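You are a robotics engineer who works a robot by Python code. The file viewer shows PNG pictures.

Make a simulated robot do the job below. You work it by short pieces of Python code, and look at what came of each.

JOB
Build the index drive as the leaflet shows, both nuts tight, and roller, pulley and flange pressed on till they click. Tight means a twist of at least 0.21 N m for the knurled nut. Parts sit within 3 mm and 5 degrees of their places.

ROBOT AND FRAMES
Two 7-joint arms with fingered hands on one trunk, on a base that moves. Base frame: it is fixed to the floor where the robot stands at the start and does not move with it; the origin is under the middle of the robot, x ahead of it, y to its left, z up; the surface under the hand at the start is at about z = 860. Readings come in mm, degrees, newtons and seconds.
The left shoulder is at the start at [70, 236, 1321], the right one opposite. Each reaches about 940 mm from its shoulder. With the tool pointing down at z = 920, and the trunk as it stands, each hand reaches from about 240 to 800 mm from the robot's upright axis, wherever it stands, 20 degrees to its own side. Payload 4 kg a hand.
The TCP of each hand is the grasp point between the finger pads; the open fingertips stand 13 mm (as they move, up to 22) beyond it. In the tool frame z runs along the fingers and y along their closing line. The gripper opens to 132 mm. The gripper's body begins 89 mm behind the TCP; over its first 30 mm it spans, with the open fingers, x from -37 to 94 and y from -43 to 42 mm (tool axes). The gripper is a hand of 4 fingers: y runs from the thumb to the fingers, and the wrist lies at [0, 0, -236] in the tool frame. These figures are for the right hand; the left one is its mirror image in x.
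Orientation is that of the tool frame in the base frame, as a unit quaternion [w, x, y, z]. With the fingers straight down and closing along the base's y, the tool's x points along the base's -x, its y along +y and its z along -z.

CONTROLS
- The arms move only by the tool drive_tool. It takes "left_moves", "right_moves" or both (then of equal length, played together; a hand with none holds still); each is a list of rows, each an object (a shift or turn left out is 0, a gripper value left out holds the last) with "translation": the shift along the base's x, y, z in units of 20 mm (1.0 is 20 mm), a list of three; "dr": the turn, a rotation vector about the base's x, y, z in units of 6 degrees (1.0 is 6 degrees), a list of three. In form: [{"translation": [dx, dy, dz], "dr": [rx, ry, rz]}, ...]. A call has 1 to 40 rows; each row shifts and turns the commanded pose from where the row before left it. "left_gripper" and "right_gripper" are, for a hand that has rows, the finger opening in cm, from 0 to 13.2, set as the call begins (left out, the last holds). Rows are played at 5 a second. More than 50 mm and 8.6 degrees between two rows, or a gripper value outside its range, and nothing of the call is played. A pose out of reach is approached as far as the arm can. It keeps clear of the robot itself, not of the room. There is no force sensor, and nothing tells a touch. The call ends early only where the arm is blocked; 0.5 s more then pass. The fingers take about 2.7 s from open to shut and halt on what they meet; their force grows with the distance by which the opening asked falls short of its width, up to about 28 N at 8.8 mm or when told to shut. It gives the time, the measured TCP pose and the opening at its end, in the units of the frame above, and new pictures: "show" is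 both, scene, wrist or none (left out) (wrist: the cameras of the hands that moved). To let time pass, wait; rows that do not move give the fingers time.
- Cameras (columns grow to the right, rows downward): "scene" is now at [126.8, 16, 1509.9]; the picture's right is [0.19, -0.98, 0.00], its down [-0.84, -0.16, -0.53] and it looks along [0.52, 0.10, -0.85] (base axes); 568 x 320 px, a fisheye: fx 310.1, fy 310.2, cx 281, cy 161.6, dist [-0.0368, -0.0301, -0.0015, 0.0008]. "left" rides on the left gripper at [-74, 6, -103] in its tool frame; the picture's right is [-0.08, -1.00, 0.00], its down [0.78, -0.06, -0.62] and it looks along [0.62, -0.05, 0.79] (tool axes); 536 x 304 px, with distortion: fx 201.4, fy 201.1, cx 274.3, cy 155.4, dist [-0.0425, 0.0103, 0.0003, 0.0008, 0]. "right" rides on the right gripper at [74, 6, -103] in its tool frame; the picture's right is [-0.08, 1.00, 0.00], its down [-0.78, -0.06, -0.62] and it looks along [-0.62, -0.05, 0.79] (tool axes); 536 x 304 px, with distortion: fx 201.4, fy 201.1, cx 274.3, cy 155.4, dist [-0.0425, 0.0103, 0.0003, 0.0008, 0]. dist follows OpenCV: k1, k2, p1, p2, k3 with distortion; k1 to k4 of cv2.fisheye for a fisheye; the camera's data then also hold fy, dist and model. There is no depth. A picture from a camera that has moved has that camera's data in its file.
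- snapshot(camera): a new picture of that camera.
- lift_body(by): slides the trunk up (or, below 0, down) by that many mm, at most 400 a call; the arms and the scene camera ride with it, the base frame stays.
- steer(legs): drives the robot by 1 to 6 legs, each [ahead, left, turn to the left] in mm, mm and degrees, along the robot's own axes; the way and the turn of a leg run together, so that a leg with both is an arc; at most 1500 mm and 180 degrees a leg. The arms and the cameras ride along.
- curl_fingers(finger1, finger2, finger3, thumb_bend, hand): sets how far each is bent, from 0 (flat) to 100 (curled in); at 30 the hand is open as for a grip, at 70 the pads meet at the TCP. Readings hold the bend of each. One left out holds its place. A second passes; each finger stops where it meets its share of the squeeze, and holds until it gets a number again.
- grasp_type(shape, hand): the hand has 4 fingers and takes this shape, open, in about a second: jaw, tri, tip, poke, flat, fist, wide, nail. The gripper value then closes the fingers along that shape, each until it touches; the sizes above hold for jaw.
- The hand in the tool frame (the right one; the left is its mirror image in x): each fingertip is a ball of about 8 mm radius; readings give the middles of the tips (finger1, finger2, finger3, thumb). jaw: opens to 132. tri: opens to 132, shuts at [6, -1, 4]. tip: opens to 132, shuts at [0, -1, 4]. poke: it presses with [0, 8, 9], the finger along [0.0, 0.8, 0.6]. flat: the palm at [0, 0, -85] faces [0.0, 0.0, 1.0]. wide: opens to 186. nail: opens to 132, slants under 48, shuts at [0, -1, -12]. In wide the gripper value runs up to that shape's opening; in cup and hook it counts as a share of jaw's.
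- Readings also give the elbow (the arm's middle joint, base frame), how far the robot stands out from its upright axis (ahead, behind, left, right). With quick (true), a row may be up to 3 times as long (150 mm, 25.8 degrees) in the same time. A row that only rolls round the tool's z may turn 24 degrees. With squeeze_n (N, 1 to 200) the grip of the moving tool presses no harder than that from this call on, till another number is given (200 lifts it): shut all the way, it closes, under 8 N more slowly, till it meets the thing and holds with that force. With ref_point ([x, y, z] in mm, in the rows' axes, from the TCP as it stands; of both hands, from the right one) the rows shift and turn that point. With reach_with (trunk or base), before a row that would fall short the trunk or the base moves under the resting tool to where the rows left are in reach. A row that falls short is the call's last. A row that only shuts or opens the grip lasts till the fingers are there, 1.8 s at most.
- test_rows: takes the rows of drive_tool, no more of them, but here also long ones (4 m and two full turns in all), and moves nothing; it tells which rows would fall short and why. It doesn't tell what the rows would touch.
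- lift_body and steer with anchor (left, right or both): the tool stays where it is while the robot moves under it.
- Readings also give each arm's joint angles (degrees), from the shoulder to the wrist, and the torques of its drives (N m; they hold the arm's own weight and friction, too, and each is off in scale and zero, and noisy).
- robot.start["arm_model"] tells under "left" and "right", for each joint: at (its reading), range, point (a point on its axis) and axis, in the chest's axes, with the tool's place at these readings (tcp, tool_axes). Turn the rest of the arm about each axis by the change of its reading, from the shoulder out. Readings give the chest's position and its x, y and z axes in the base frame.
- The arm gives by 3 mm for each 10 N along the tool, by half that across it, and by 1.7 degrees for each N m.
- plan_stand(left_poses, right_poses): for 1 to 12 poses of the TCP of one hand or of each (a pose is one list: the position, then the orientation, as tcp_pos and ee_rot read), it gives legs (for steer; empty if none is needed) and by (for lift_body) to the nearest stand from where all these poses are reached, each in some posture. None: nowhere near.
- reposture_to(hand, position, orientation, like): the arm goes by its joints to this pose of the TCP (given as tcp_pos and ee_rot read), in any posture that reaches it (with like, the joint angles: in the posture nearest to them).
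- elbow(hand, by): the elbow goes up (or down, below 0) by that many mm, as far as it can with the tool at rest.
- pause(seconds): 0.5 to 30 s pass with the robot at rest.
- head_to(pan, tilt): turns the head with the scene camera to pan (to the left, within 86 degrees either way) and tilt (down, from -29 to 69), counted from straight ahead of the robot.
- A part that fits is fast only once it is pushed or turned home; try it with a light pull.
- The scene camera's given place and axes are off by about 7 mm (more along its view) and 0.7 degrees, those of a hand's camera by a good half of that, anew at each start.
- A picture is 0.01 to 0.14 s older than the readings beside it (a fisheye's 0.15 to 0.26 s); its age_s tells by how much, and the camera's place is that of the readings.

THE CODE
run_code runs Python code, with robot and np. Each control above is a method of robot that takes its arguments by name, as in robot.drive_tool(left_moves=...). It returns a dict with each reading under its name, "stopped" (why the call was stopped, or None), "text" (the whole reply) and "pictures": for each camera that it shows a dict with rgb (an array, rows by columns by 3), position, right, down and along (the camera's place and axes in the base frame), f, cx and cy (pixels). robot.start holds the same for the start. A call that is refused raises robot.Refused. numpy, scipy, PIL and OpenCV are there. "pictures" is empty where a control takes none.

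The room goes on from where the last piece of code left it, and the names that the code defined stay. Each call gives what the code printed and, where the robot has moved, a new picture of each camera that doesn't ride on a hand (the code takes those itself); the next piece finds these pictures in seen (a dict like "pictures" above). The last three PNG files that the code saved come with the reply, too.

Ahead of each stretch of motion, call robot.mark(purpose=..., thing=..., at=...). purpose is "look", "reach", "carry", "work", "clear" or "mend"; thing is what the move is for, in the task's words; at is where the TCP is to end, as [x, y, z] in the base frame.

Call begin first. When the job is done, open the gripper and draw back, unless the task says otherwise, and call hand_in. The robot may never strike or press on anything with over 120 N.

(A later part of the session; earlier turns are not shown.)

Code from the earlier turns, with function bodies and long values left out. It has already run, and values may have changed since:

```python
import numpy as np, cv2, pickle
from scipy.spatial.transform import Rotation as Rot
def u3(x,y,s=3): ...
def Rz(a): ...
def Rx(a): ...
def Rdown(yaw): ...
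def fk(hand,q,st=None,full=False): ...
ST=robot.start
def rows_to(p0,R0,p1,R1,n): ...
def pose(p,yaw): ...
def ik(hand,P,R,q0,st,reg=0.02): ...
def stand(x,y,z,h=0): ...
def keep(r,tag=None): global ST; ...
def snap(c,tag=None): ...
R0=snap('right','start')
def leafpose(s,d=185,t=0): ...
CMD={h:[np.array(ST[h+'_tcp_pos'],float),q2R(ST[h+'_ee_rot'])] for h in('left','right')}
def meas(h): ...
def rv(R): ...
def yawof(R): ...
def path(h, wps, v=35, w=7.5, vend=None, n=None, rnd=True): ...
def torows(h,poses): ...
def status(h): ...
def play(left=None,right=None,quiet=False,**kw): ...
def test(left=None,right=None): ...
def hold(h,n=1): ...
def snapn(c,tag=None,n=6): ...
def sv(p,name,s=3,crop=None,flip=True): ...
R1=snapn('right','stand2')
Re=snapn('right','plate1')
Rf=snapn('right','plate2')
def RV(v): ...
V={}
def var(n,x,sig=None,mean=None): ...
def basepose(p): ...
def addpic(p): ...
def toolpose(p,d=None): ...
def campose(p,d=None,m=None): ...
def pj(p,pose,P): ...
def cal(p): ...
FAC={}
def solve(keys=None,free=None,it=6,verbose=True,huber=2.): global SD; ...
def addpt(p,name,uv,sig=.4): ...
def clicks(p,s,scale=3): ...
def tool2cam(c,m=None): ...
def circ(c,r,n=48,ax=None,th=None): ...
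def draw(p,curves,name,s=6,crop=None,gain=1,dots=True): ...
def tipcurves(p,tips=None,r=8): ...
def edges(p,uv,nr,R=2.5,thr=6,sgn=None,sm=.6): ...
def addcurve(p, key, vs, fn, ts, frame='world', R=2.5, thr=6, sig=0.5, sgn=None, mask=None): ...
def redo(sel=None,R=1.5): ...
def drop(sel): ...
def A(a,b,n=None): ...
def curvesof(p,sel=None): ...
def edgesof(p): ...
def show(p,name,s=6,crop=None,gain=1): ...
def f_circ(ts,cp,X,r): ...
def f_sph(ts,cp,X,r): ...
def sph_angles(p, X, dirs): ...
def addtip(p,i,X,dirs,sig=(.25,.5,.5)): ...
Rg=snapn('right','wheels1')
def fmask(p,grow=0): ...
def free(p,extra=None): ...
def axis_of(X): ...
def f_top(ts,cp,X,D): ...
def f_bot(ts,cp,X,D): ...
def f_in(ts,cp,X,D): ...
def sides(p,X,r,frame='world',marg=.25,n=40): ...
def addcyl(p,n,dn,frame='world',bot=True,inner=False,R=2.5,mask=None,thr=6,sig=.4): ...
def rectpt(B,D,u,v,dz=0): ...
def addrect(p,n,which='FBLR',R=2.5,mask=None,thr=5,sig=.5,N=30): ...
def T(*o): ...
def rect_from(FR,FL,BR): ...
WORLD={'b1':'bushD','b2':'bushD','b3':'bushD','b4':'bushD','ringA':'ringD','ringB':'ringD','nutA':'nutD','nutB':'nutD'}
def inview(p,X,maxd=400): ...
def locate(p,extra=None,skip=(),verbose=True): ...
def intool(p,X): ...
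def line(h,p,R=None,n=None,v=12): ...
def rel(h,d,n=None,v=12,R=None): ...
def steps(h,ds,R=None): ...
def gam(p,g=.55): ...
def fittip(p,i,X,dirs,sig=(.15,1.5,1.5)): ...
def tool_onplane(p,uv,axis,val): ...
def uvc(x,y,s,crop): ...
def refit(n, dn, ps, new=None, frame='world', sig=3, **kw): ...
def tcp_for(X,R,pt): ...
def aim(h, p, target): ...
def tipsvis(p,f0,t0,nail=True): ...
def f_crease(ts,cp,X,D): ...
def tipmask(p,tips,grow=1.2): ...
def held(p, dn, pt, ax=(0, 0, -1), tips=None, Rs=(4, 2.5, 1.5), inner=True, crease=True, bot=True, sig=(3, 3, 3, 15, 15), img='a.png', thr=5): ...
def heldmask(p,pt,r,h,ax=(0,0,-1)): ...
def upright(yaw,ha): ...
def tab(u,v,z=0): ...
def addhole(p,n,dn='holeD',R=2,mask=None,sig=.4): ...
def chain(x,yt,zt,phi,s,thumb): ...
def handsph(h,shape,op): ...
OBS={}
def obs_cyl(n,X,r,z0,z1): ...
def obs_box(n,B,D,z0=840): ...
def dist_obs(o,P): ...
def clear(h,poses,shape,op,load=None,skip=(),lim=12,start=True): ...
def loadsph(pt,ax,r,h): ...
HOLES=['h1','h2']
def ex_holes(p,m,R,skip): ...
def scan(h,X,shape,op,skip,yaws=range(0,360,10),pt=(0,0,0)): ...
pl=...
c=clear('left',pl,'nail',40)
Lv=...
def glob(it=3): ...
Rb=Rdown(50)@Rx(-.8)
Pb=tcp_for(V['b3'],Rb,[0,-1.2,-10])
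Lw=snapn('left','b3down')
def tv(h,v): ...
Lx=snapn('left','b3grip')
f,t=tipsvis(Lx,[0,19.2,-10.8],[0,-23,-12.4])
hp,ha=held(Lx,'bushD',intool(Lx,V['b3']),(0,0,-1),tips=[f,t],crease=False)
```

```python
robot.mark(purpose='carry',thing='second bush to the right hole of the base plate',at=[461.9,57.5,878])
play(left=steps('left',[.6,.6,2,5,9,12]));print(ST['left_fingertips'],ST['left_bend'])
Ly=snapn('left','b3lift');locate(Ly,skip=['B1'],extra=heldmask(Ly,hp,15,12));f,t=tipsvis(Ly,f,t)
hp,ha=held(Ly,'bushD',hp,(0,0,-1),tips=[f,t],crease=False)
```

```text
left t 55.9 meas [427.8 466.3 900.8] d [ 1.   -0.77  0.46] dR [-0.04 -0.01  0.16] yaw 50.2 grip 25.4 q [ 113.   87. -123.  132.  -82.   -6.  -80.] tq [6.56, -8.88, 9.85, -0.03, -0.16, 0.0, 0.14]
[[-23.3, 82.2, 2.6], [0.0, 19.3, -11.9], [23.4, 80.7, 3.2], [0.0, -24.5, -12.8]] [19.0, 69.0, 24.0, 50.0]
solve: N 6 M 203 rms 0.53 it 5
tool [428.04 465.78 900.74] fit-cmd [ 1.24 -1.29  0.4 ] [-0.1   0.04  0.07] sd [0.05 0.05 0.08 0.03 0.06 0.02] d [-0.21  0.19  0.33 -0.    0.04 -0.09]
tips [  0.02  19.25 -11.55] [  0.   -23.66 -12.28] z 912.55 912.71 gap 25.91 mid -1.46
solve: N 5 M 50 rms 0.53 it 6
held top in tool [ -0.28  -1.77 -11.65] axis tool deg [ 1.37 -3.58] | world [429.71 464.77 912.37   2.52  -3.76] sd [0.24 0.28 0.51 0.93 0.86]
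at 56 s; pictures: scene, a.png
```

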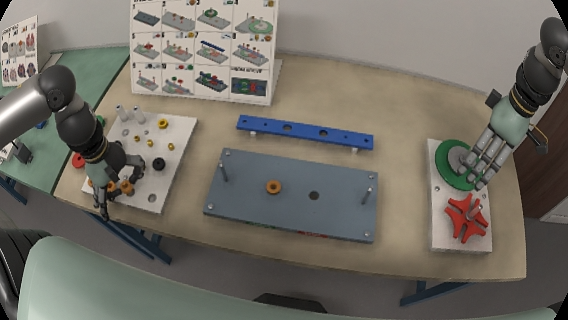

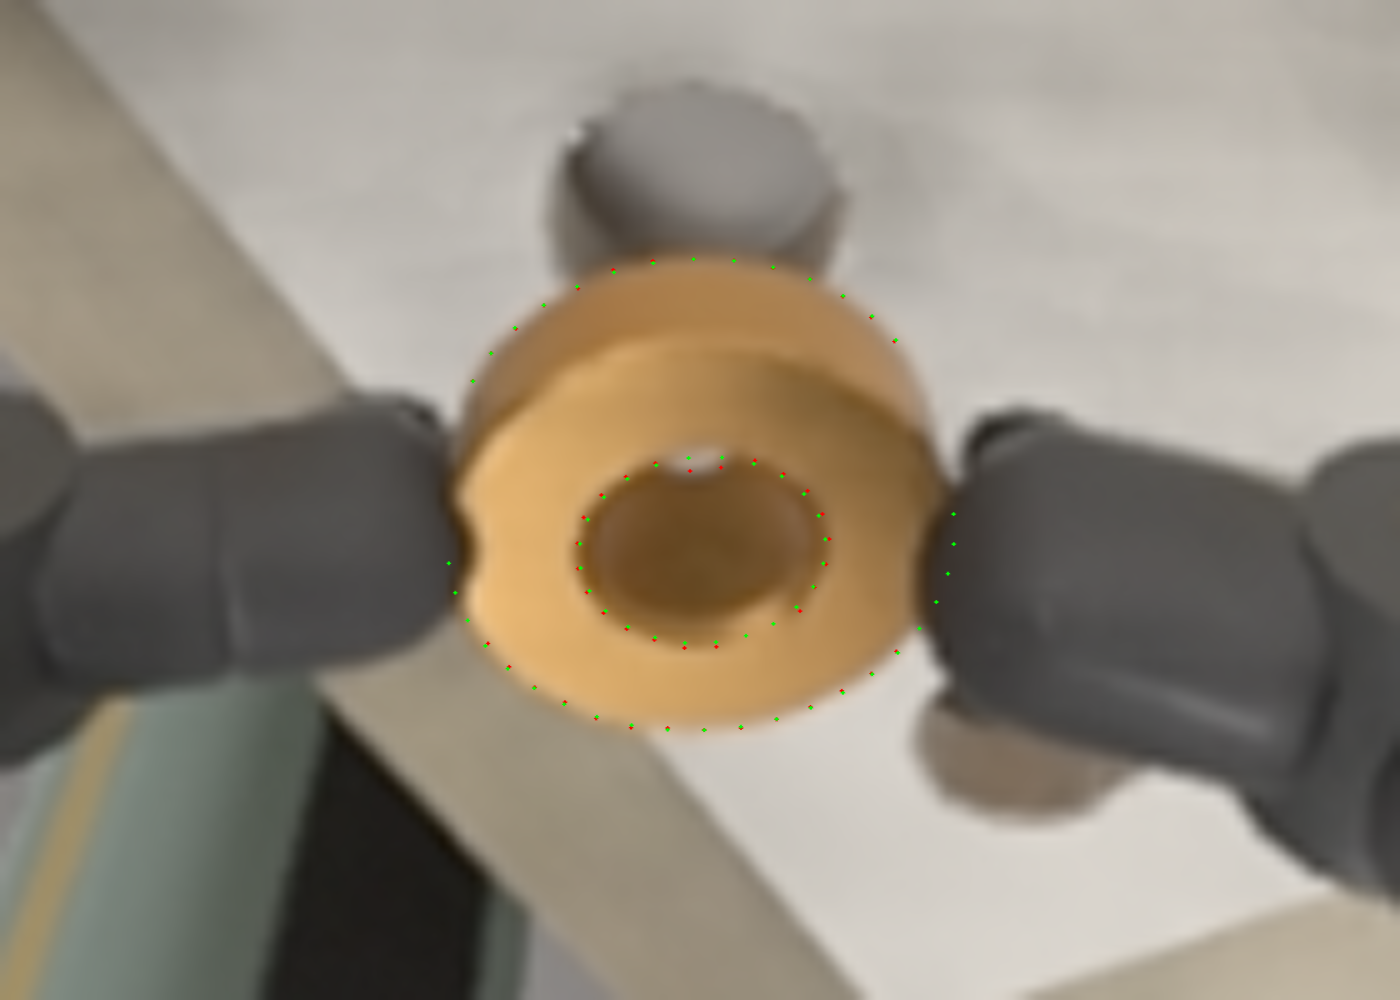

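```python
r=robot.curl_fingers(finger1=0,finger3=0,hand='left');keep(r);print(ST['left_fingertips'])
ha=np.array([np.radians(.5),np.radians(-3.6),-1]);ha/=np.linalg.norm(ha);bot=hp-ha*18
Rp=upright(84,[ha[0],np.radians(1.5),-1]);P=tcp_for([*V['h2'][:2],879.1+9],Rp,bot);print(P)
pl=path('left',[([432,450,950],Rdown(52)),([442,350,985],Rdown(62)),([455,170,985],Rdown(82)),([P[0],P[1]+12,940],Rp),(P+[0,0,14],Rp),(P,Rp)],v=32)
print(len(pl));c=clear('left',pl,'nail',24,loadsph(hp,ha,15,18))
if test(pl) and c>0:
    play(pl);print(ST['left_fingertips'])
    Lz=snapn('left','h2low');locate(Lz,extra=heldmask(Lz,hp,14,9,ha),skip=['board'])
    hp2,ha2=held(Lz,'bushD',hp,ha,tips=[f,t],crease=False)
    t_,R_=toolpose(Lz);print('body bottom',t_+R_@bot,'hole',V['h2']);show(gam(Lz,.7),'b.png',3)
```

```text
[[-23.1, 86.5, 0.5], [-0.4, 18.1, -11.5], [23.7, 89.3, -1.9], [0.2, -22.6, -11.8]]
[461.46  57.22 894.43]
18
clearance {'plate': (np.float64(2.7), 18, [-0.0, -1.0, -3.0])}
every row is in reach
left t 61.7 meas [461.3  54.6 895.9] d [-0.16 -2.62  1.47] dR [ 0.02  0.18 -0.  ] yaw 84.0 grip 98.2 q [ 107.    7. -118.  112.  -59.    8.   12.] tq [16.12, 2.5, 10.05, -2.0, -0.09, -0.06, 0.14]
[[-23.1, 86.5, 0.5], [-0.4, 18.1, -11.5], [23.1, 89.6, -2.3], [0.2, -22.6, -11.8]]
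solve: N 6 M 53 rms 0.53 it 5
tool [462.33  55.42 895.25] fit-cmd [ 0.87 -1.8   0.82] [0.02 0.2  0.02] sd [0.1  0.13 0.13 0.05 0.07 0.08] d [ 0.54  0.7  -0.34  0.04  0.03  0.  ]
solve: N 5 M 26 rms 0.85 it 6
held top in tool [ 3.29 -1.89 -4.42] axis tool deg [ 1.38 -2.95] | world [464.    51.97 899.64   4.53  -1.37] sd [0.2  0.63 0.84 1.4  1.28]
body bottom [462.82  55.75 888.91] hole [461.98  57.55 879.05]
at 62 s; pictures: scene, a.png, b.png
```

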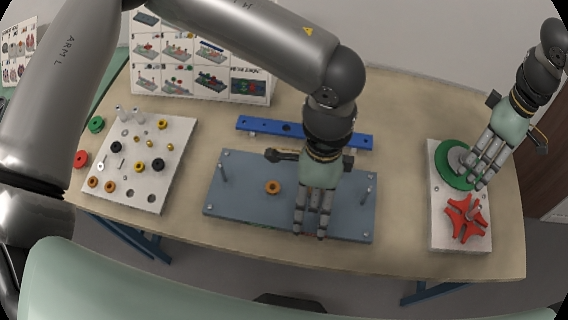

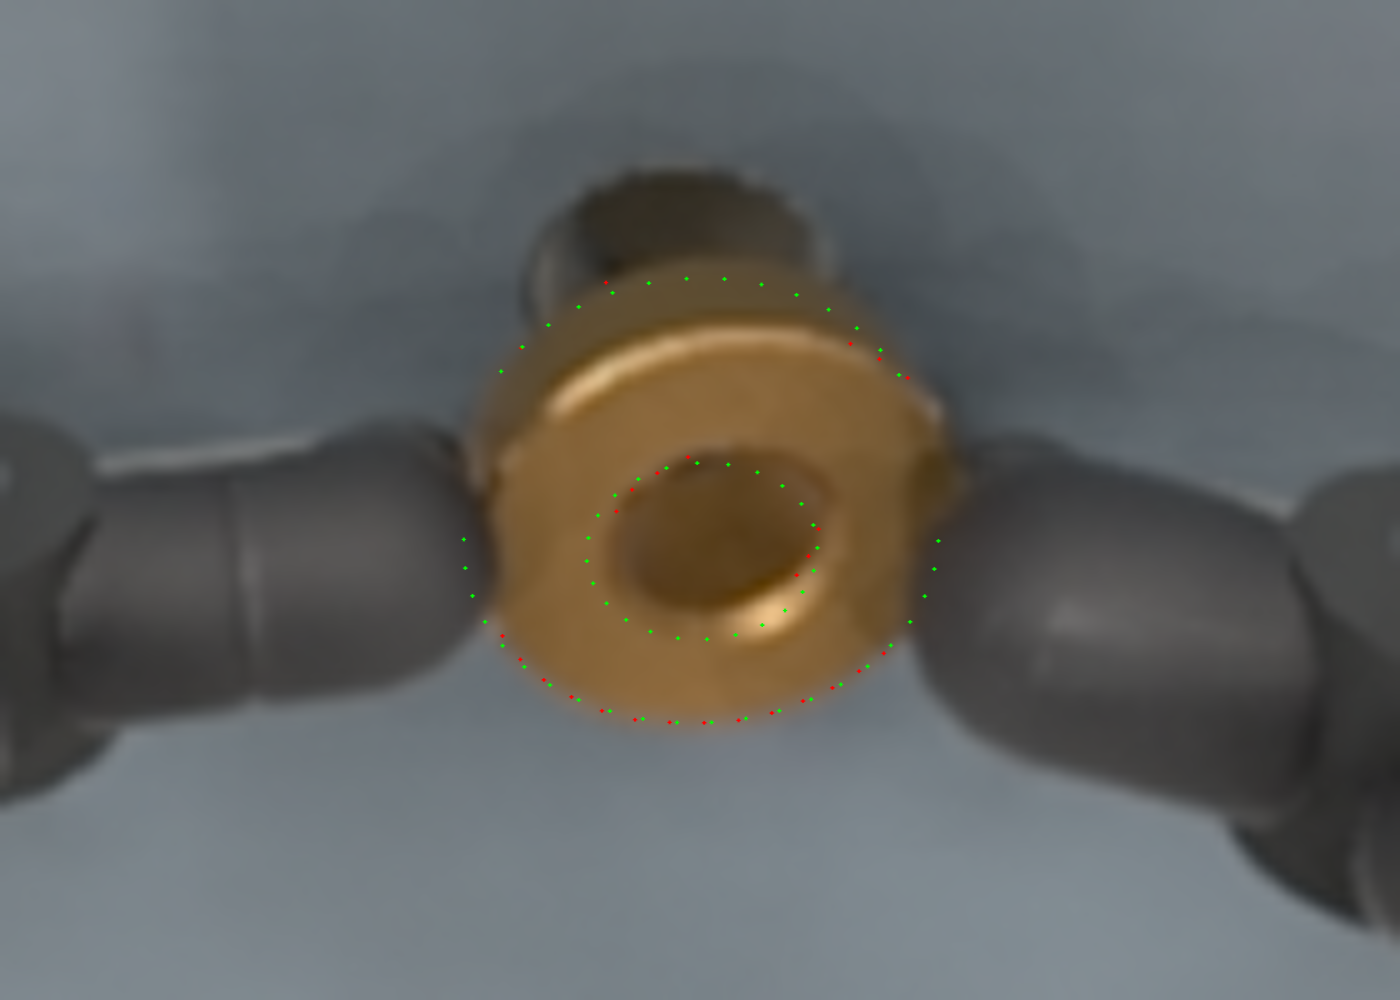

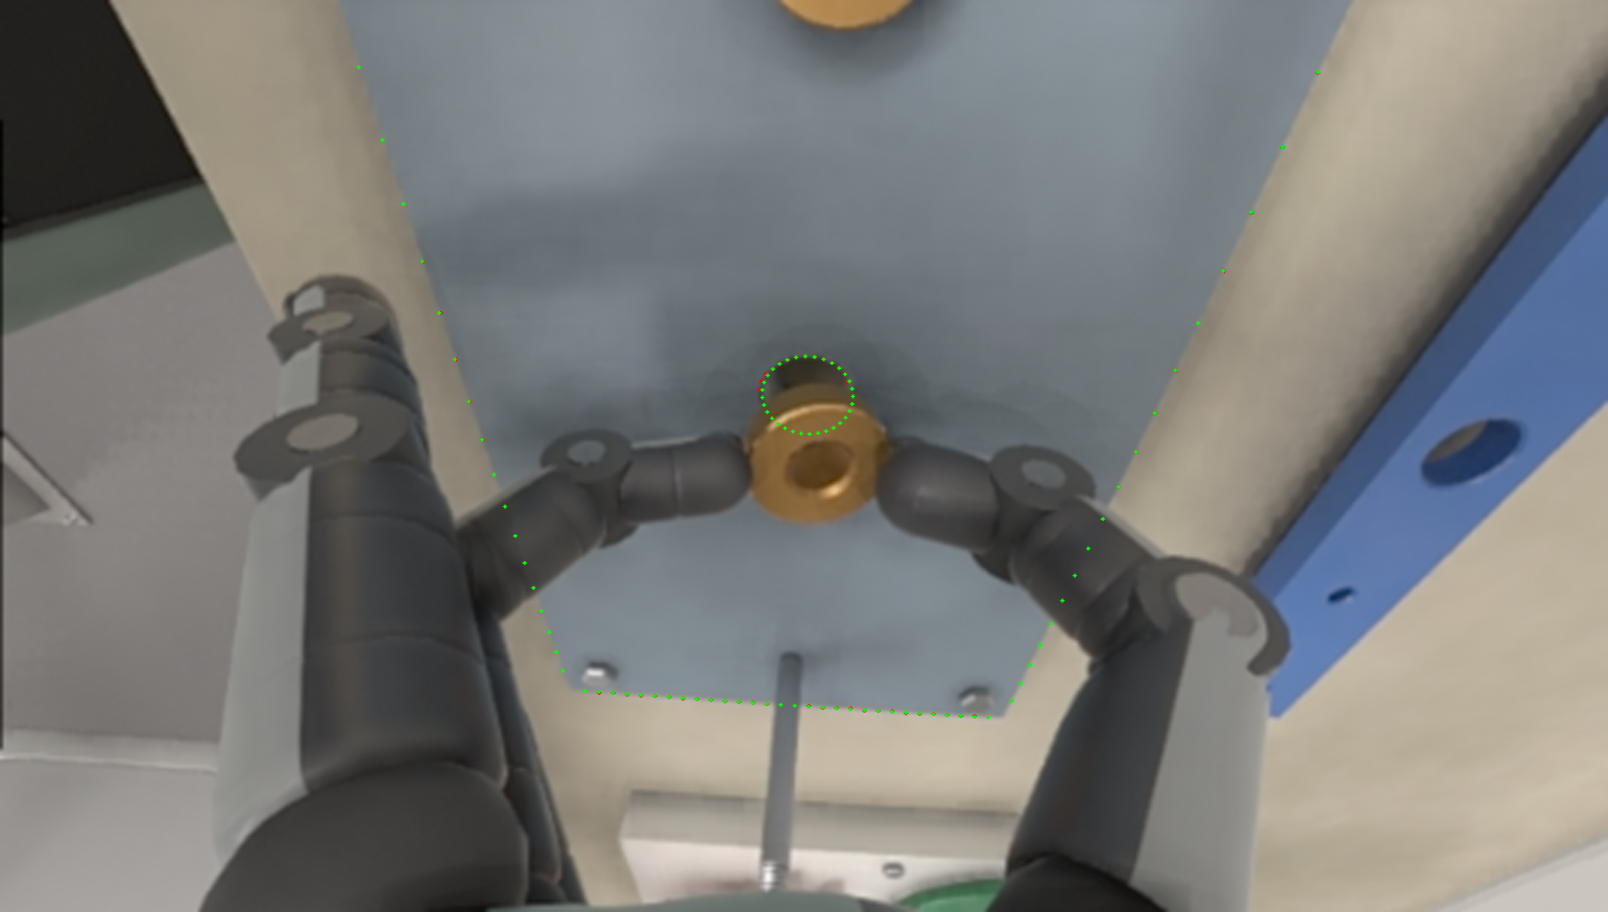

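```python
f,t=tipsvis(Lz,[0,18,-10.8],[0,-23.2,-12])
hp,ha=held(Lz,'bushD',[-.6,-3.2,-8],(0.03,-.19,-1),tips=[f,t],crease=False,Rs=(2.5,1.5))
ha=np.array([np.radians(2.5),ha[1],ha[2]]);ha/=np.linalg.norm(ha);bot=hp-ha*18
t_,R_=toolpose(Lz);print('body bottom',t_+R_@bot,'hole',V['h2'])
```

```text
tips [ -0.01  17.93 -10.44] [ -0.01 -23.25 -11.59] z 906.22 906.15 gap 24.18 mid -1.92
solve: N 5 M 29 rms 0.28 it 3
held top in tool [ 0.22 -3.12 -7.15] axis tool deg [ -0.35 -10.5 ] | world [465.63  54.92 902.31  12.28  -0.44] sd [0.18 0.64 0.87 1.18 1.14]
body bottom [461.9   55.94 884.73] hole [461.98  57.55 879.05]
at 62 s; pictures: a.png
```

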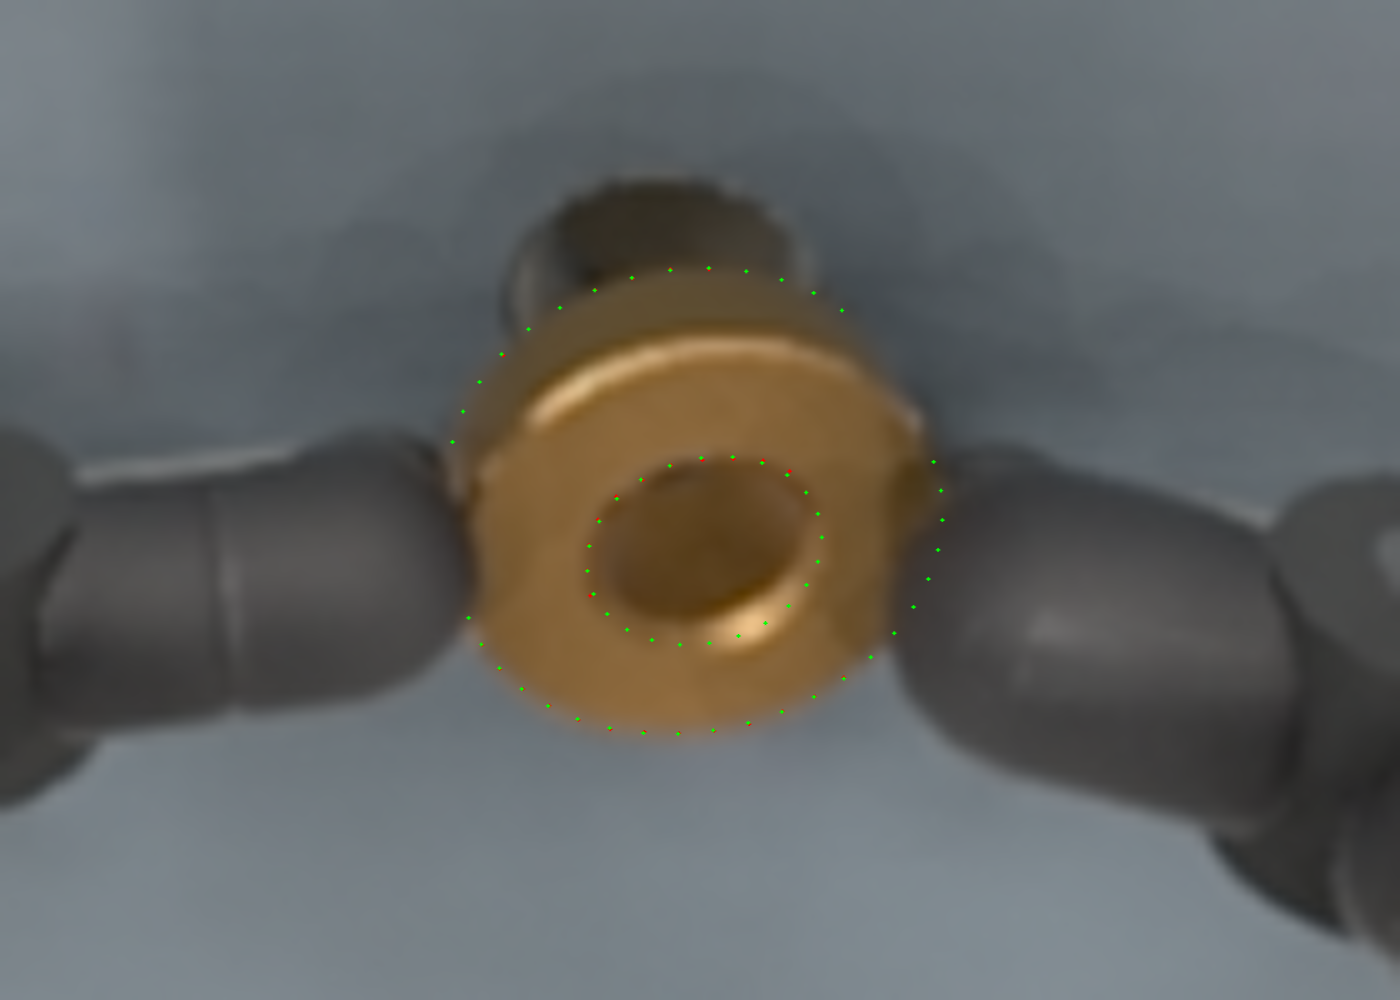

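```python
hp=np.array([-.45,-3.15,-8.]);ha=np.array([np.radians(.4),np.radians(-10.8),-1]);ha/=np.linalg.norm(ha);bot=hp-ha*18
R1_=upright(84,[ha[0],np.radians(-.6),-1])
pl=[(aim('left',Lz,tcp_for(np.array([*V['h2'][:2],879.1])+d,R1_,bot)),R1_) for d in([0,0,4],[0,0,2],[0,0,0],[-.3,0,-2.2],[-.7,0,-4.5],[-1,0,-6.3])]
play(pl)
La1=snapn('left','h2in');locate(La1,extra=heldmask(La1,hp,15,12,ha),skip=['board','h2'])
hp2,ha2=held(La1,'bushD',hp,ha,tips=[f,t],crease=False,Rs=(2.5,1.5))
```

```text
left t 63.1 meas [460.6  56.6 884. ] d [ 0.46 -2.23  2.32] dR [-0.05  0.26 -0.  ] yaw 84.0 grip 98.2 q [ 106.    7. -119.  114.  -59.    4.   14.] tq [14.17, 1.33, 9.49, -0.18, 0.05, 0.45, 0.16]
solve: N 6 M 34 rms 0.33 it 3
tool [460.95  57.57 883.03] fit-cmd [ 0.8  -1.27  1.35] [-0.07  0.23  0.04] sd [0.16 0.46 0.16 0.08 0.08 0.08] d [ 0.02  0.47 -0.58  0.03 -0.    0.02]
solve: N 5 M 31 rms 0.32 it 3
held top in tool [-0.03 -3.12 -7.69] axis tool deg [ 1.42 -9.78] | world [464.01  57.34 890.74   9.3   -1.94] sd [0.14 0.51 0.72 1.14 1.  ]
at 63 s; pictures: scene, a.png
```

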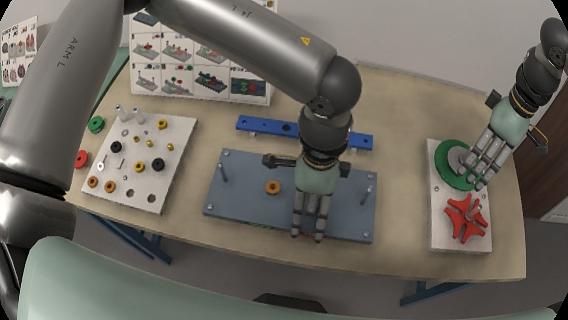

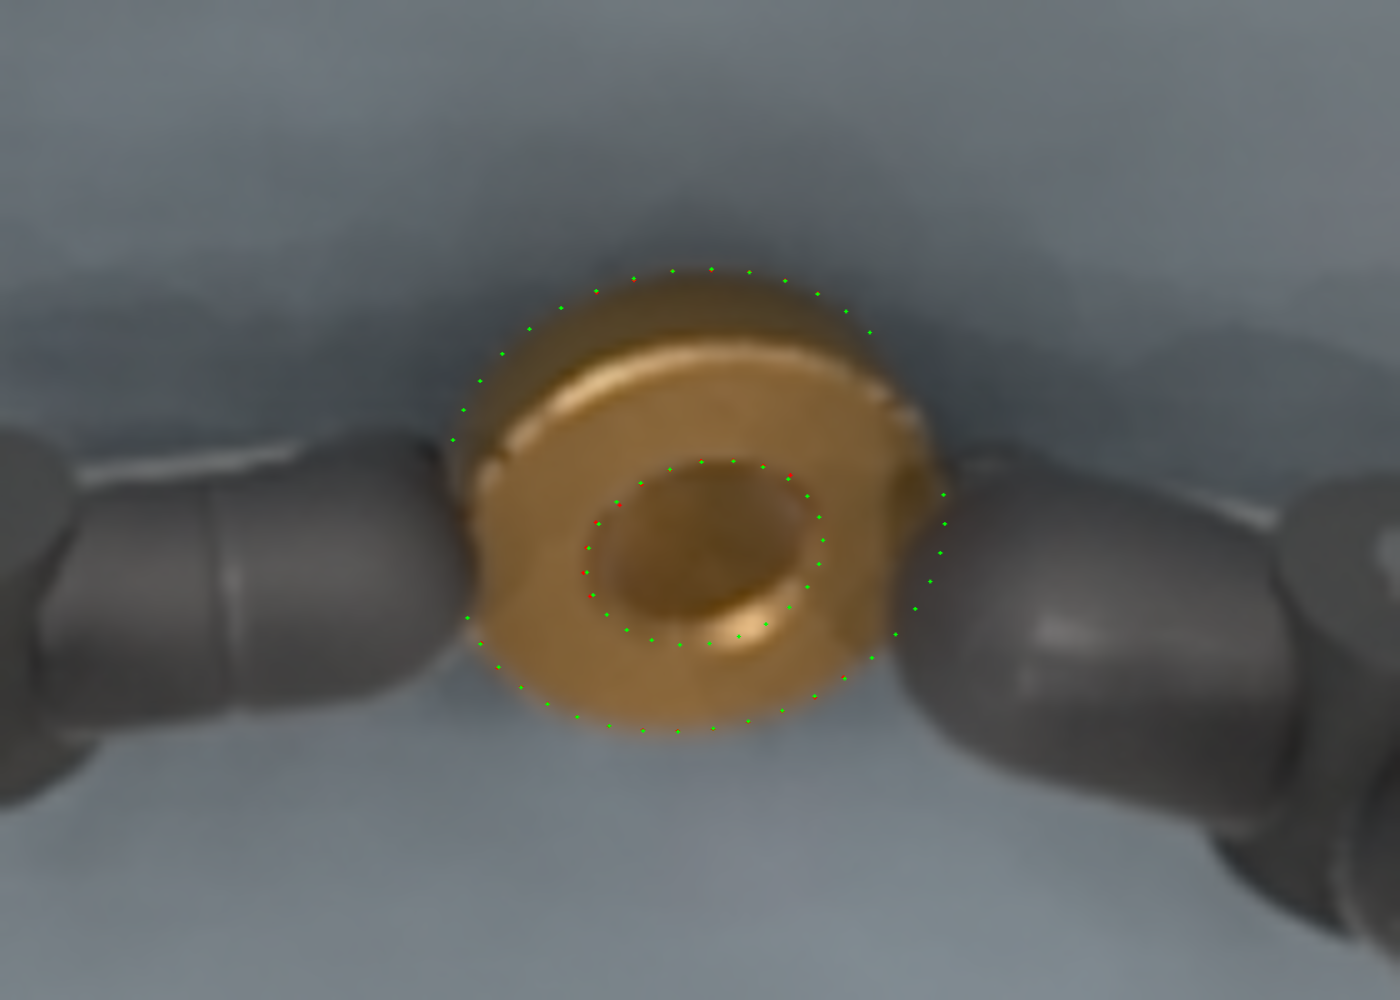

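```python
robot.mark(purpose='clear',thing='second bush',at=[462,70,930])
play(left=hold('left',2),left_gripper=4.0)
La2=snapn('left','h2rel');HOLES.remove('h2');locate(La2,extra=heldmask(La2,hp,17,14,ha),skip=['board'])
X=np.array([*V['h2'][:2],887.4]);held(La2,'bushD',intool(La2,X),toolpose(La2)[1].T@[0,0,1],crease=False);print(V['h2'])
print('lock corners',T((Rg,583,199),(Rf,365,388),(Re,216,489),(R0,310,317)),T((Rg,752,260),(Rf,481,358),(Re,268,440),(R1,204,277)))
print('star tips',T((Rg,791,101),(Rf,397,241),(Re,106,356)),T((Rg,962,218),(Rf,573,221),(Re,256,312)))
for nm,p,c,s in[('b.png',Re,(0,15,150,200),6),('c.png',Rf,(60,0,230,180),6)]: sv(gam(p,.8),nm,s,c)
```

```text
left t 65.0 meas [459.6  58.4 883. ] d [-0.54 -0.43  1.32] dR [-0.21  0.27 -0.16] yaw 83.8 grip 39.8 q [ 106.    7. -119.  114.  -59.    4.   14.] tq [15.65, 2.22, 9.8, -2.07, -0.1, -0.03, 0.1]
solve: N 6 M 36 rms 0.26 it 2
tool [460.39  57.79 882.24] fit-cmd [ 0.25 -1.04  0.56] [-0.1   0.24 -0.01] sd [0.15 0.45 0.13 0.07 0.08 0.08] d [ 0.25  0.31 -0.88  0.01  0.01  0.02]
solve: N 5 M 41 rms 0.25 it 3
held top in tool [ 0.19 -1.74 -5.45] axis tool deg [0.37 0.17] | world [462.07  57.47 887.7   -0.52   0.21] sd [0.12 0.28 0.41 1.17 0.88]
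[461.98  57.55 879.05]
lock corners (array([ 546.99, -342.73,  904.79]), [array([-0.8,  0.3]), array([ 0.5, -0.2]), array([-0.6,  0.3]), array([ 0.3, -0.4])]) (array([ 521.28, -284.3 ,  903.96]), [array([-0.8,  0.6]), array([ 0.5, -0. ]), array([-0.2, -0.4]), array([-0.5, -0.2])])
star tips (array([ 465.31, -309.12,  914.7 ]), [array([ 4.5, -2.1]), array([-4.3, -1.8]), array([5.7, 3.2])]) (array([ 454.5 , -239.33,  900.18]), [array([-0.8,  0.3]), array([0.5, 1.9]), array([-1.4, -2. ])])
at 65 s; pictures: scene, a.png, b.png, c.png
```

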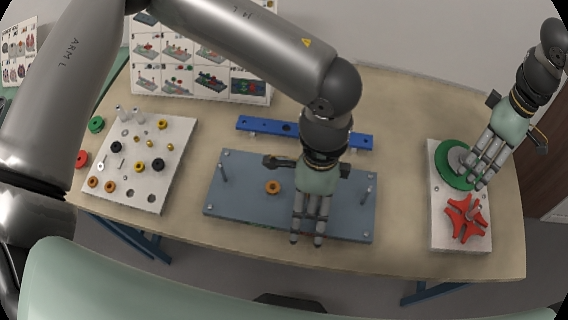

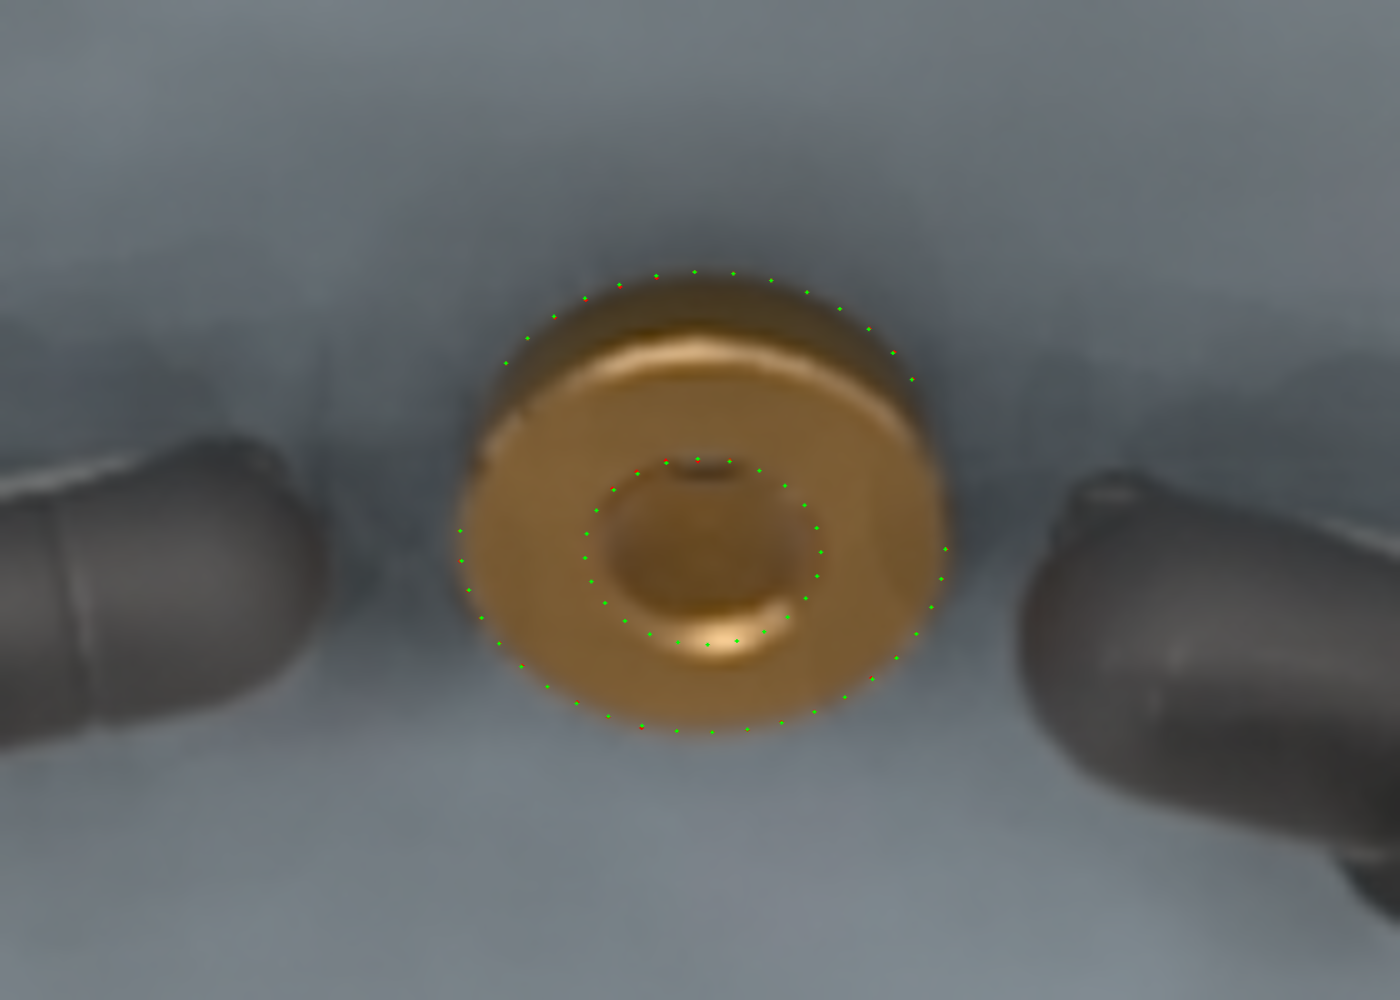

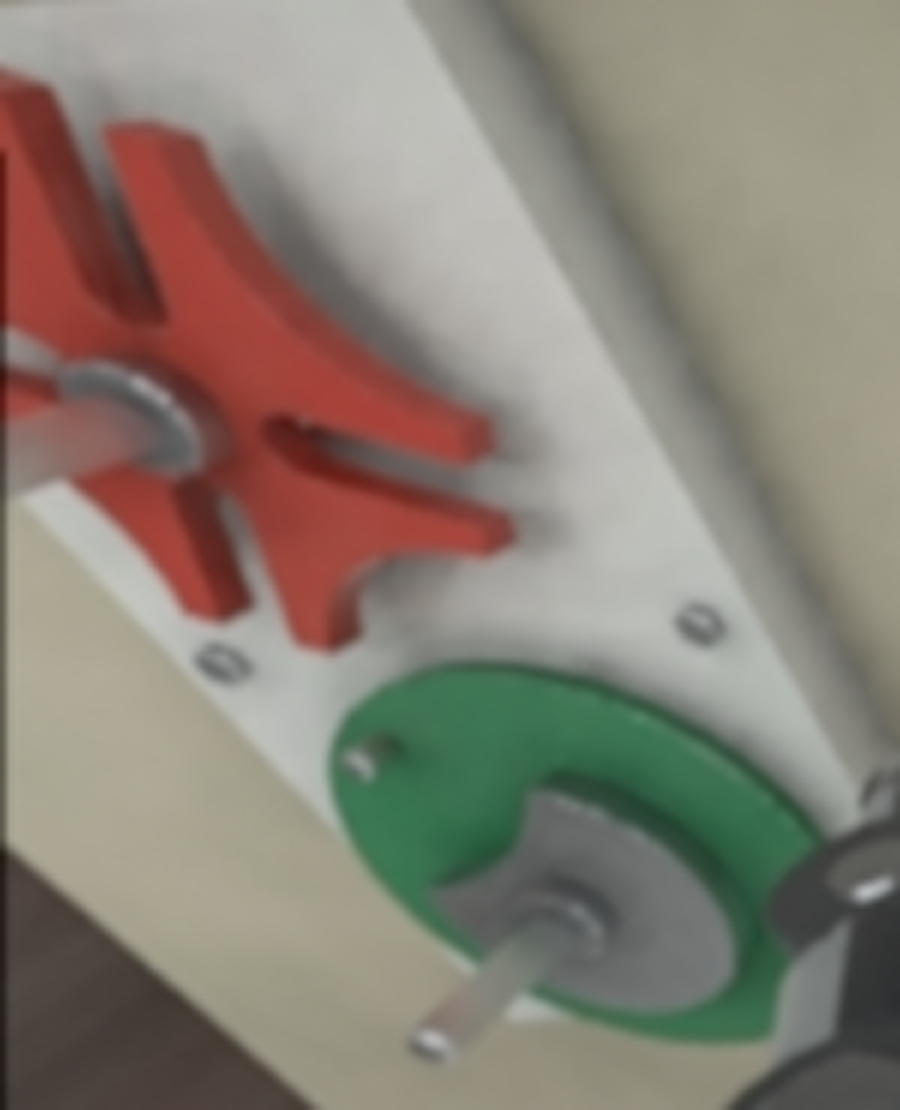

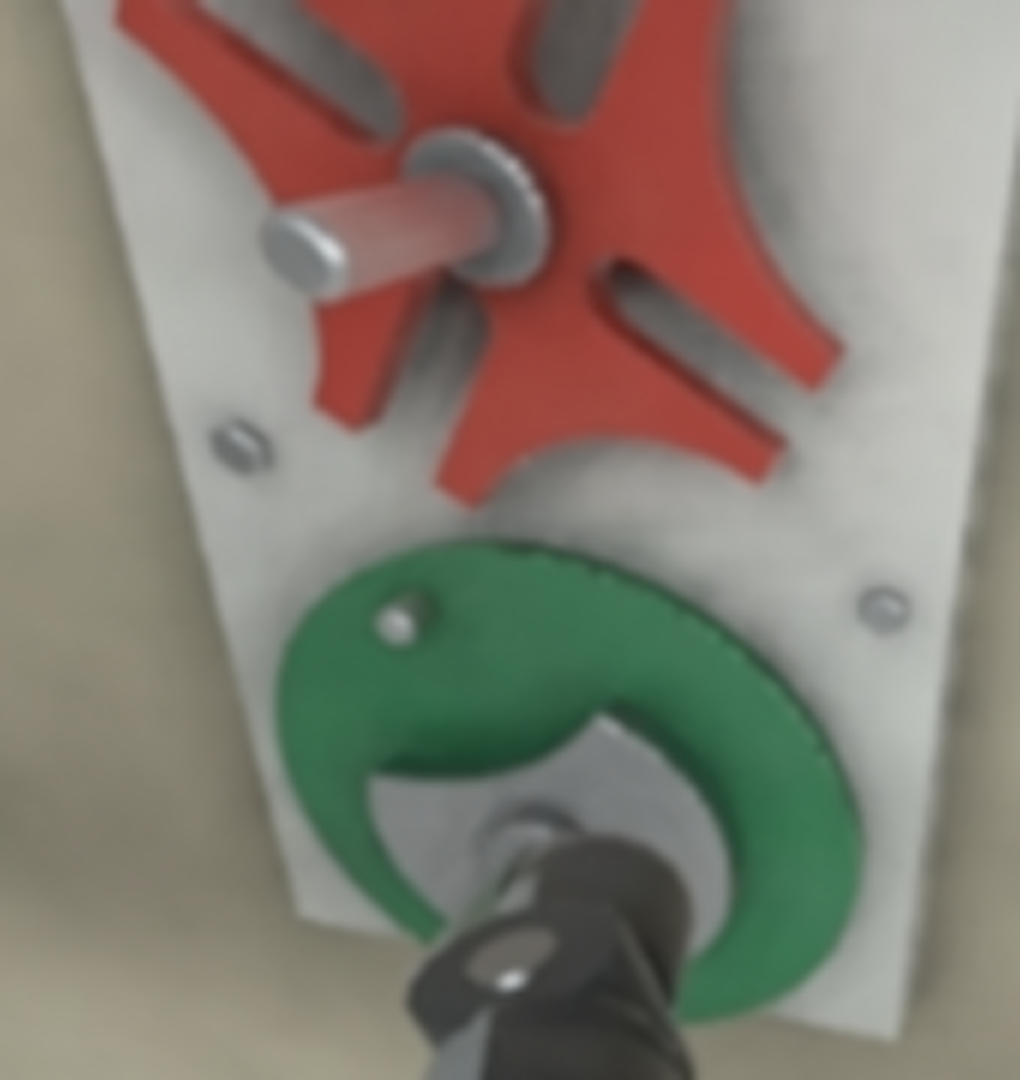

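```python
var('B2',[462.05,57.5,887.5],[1,1,.3]);WORLD['B2']='bushD';obs_cyl('B2',V['B2'],15,870,888)
def bodyR(X):
    a=axis_of(X);v=np.cross([0,0,1.],a);s=np.linalg.norm(v)
    return (Rot.from_rotvec(v/s*np.arcsin(s)).as_matrix() if s>1e-9 else np.eye(3))@Rz(X[5])
def bpt(X,P): return X[:3]+np.atleast_2d(P)@bodyR(X).T
def bcirc(c,r):
    # c(D), r(D): centre in the body frame and radius
    return lambda ts,cp,X,D: bpt(X,np.array(c(D))+r(D)*np.c_[np.cos(ts),np.sin(ts),0*ts])
def bsil(c,r,side):
    def f(ts,cp,X,D):
        R=bodyR(X);q=R.T@(cp-X[:3]);c0=np.array(c(D),float);v=q[:2]-c0[:2];d=np.linalg.norm(v);a=np.arctan2(v[1],v[0])+side*np.arccos(min(r(D)/d,1))
        return bpt(X,np.c_[np.full(len(ts),c0[0]+r(D)*np.cos(a)),np.full(len(ts),c0[1]+r(D)*np.sin(a)),ts])
    return f
def facing(p,X,c,r,ts):
    q=bodyR(X).T@(campose(p)[0]-X[:3]);n=np.c_[np.cos(ts),np.sin(ts)];v=q[:2]-(np.array(c[:2])+r*n);return (n*v).sum(1)/np.linalg.norm(v,axis=1)
def bpoly(p,X,c,r,z0,z1): return pj(p,campose(p),bpt(X,np.vstack([circ([c[0],c[1],z],r,16) for z in(z0,z1)])))
# GD: disc r, disc thickness, lock r, lock top, cut centre, cut r, shaft top, pin top, hub r, hub top, shaft r
var('GD',[69,6,38,12,80,58,68,13,11,18,6],[3,2,3,3,15,15,3,3,2,3,.3])
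var('G0',[560.2,-302.3,892.5,0,0,204.4],[3,3,3,1.5,1.5,3])
def addgreen(p,n,R=2.5,extra=(),shaft=True,mask0=None):
    X=V[n];D=V['GD'];base=list(extra);sh=[bpoly(p,X,[0,0],7,D[9],D[6])];hub=[bpoly(p,X,[0,0],D[8]+1,D[3],D[9])];pin=[bpoly(p,X,[60,0],5,0,D[7])]
    lock=[bpoly(p,X,[0,0],D[2]+1,0,D[3])]
    ts=A(0,360,90);fc=facing(p,X,[0,0],D[0],ts);m=free(p,base+sh+pin+lock)
    addcurve(p,'c:'+n+':dt',[n,'GD'],bcirc(lambda D:[0,0,0],lambda D:D[0]),ts[fc<-.03],R=R,mask=m,sig=.4,sgn=[1,.2,.7])
    addcurve(p,'c:'+n+':db',[n,'GD'],bcirc(lambda D:[0,0,-D[1]],lambda D:D[0]),ts[fc>.2],R=R,mask=m,sig=.7,sgn=[1,.6,.8]) if (fc>.2).sum()>2 else 0
    ts=A(62,298,44);m=free(p,base+sh+hub)
    addcurve(p,'c:'+n+':lk',[n,'GD'],bcirc(lambda D:[0,0,D[3]],lambda D:D[2]),ts,R=R,mask=m,sig=.45,sgn=[-1,-.5,-1])
    a=np.degrees(np.arcsin(27/D[5]));addcurve(p,'c:'+n+':cut',[n,'GD'],bcirc(lambda D:[D[4],0,D[3]],lambda D:D[5]),A(180-a,180+a,18),R=R,mask=m,sig=.45,sgn=[1,.5,1])
    if shaft:
        m=mask0 or free(p,base)
        for s in(1,-1): addcurve(p,'l:'+n+':sh%d'%s,[n,'GD'],bsil(lambda D:[0,0,0],lambda D:D[10],s),np.linspace(D[9]+4,D[6]-3,14),R=min(R,1.5),mask=m,sig=.7,thr=4)
def addbpt(p,n,dn,key,c,uv,sig=.4):
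    uv=np.array(uv,float)
    FAC[('pt',p['id'],n+key)]=([addpic(p),'m_'+p['cam'],n,dn],lambda d,m,X,D:(pj(p,campose(p,d,m),bpt(X,c(D)))[0]-uv)/sig)
for p,xy in[(Rg,(686,146)),(Rf,(377,313)),(Re,(180,427)),(R1,(113,263)),(R0,(297,251))]: addbpt(p,'G0','GD','pin',lambda D:[60,0,D[7]],u3(*xy),.6)
for p,xy in[(Rg,(613,369)),(Re,(215,569)),(R1,(146,391)),(R0,(324,369))]: addbpt(p,'G0','GD','top',lambda D:[0,0,D[6]],u3(*xy),.6)
for R in(4,2.5,1.5):
    for p in(R0,R1,Re,Rf,Rg): addgreen(p,'G0',R)
    solve([k for k in FAC if 'G0' in FAC[k][0]],free={'G0','GD'})
print(V['G0'],SD['G0'],V['GD'],SD['GD'])
show(Rg,'a.png',7,(140,15,300,160));show(Re,'b.png',9,(40,110,150,200));show(Rf,'c.png',8,(90,75,220,185))
```

```text
solve: N 17 M 625 rms 0.37 it 5
solve: N 17 M 677 rms 0.37 it 4
solve: N 17 M 678 rms 0.37 it 4
[ 560.36 -302.17  892.89   -0.24    0.31  204.02] [0.06 0.06 0.17 0.09 0.1  0.19] [71.79  5.7  43.24 12.49 85.16 63.72 67.3  11.9  11.   18.    5.97] [0.08 0.4  0.08 0.22 2.39 2.31 0.55 0.59 2.   3.   0.11]
at 65 s; pictures: a.png, b.png, c.png
```

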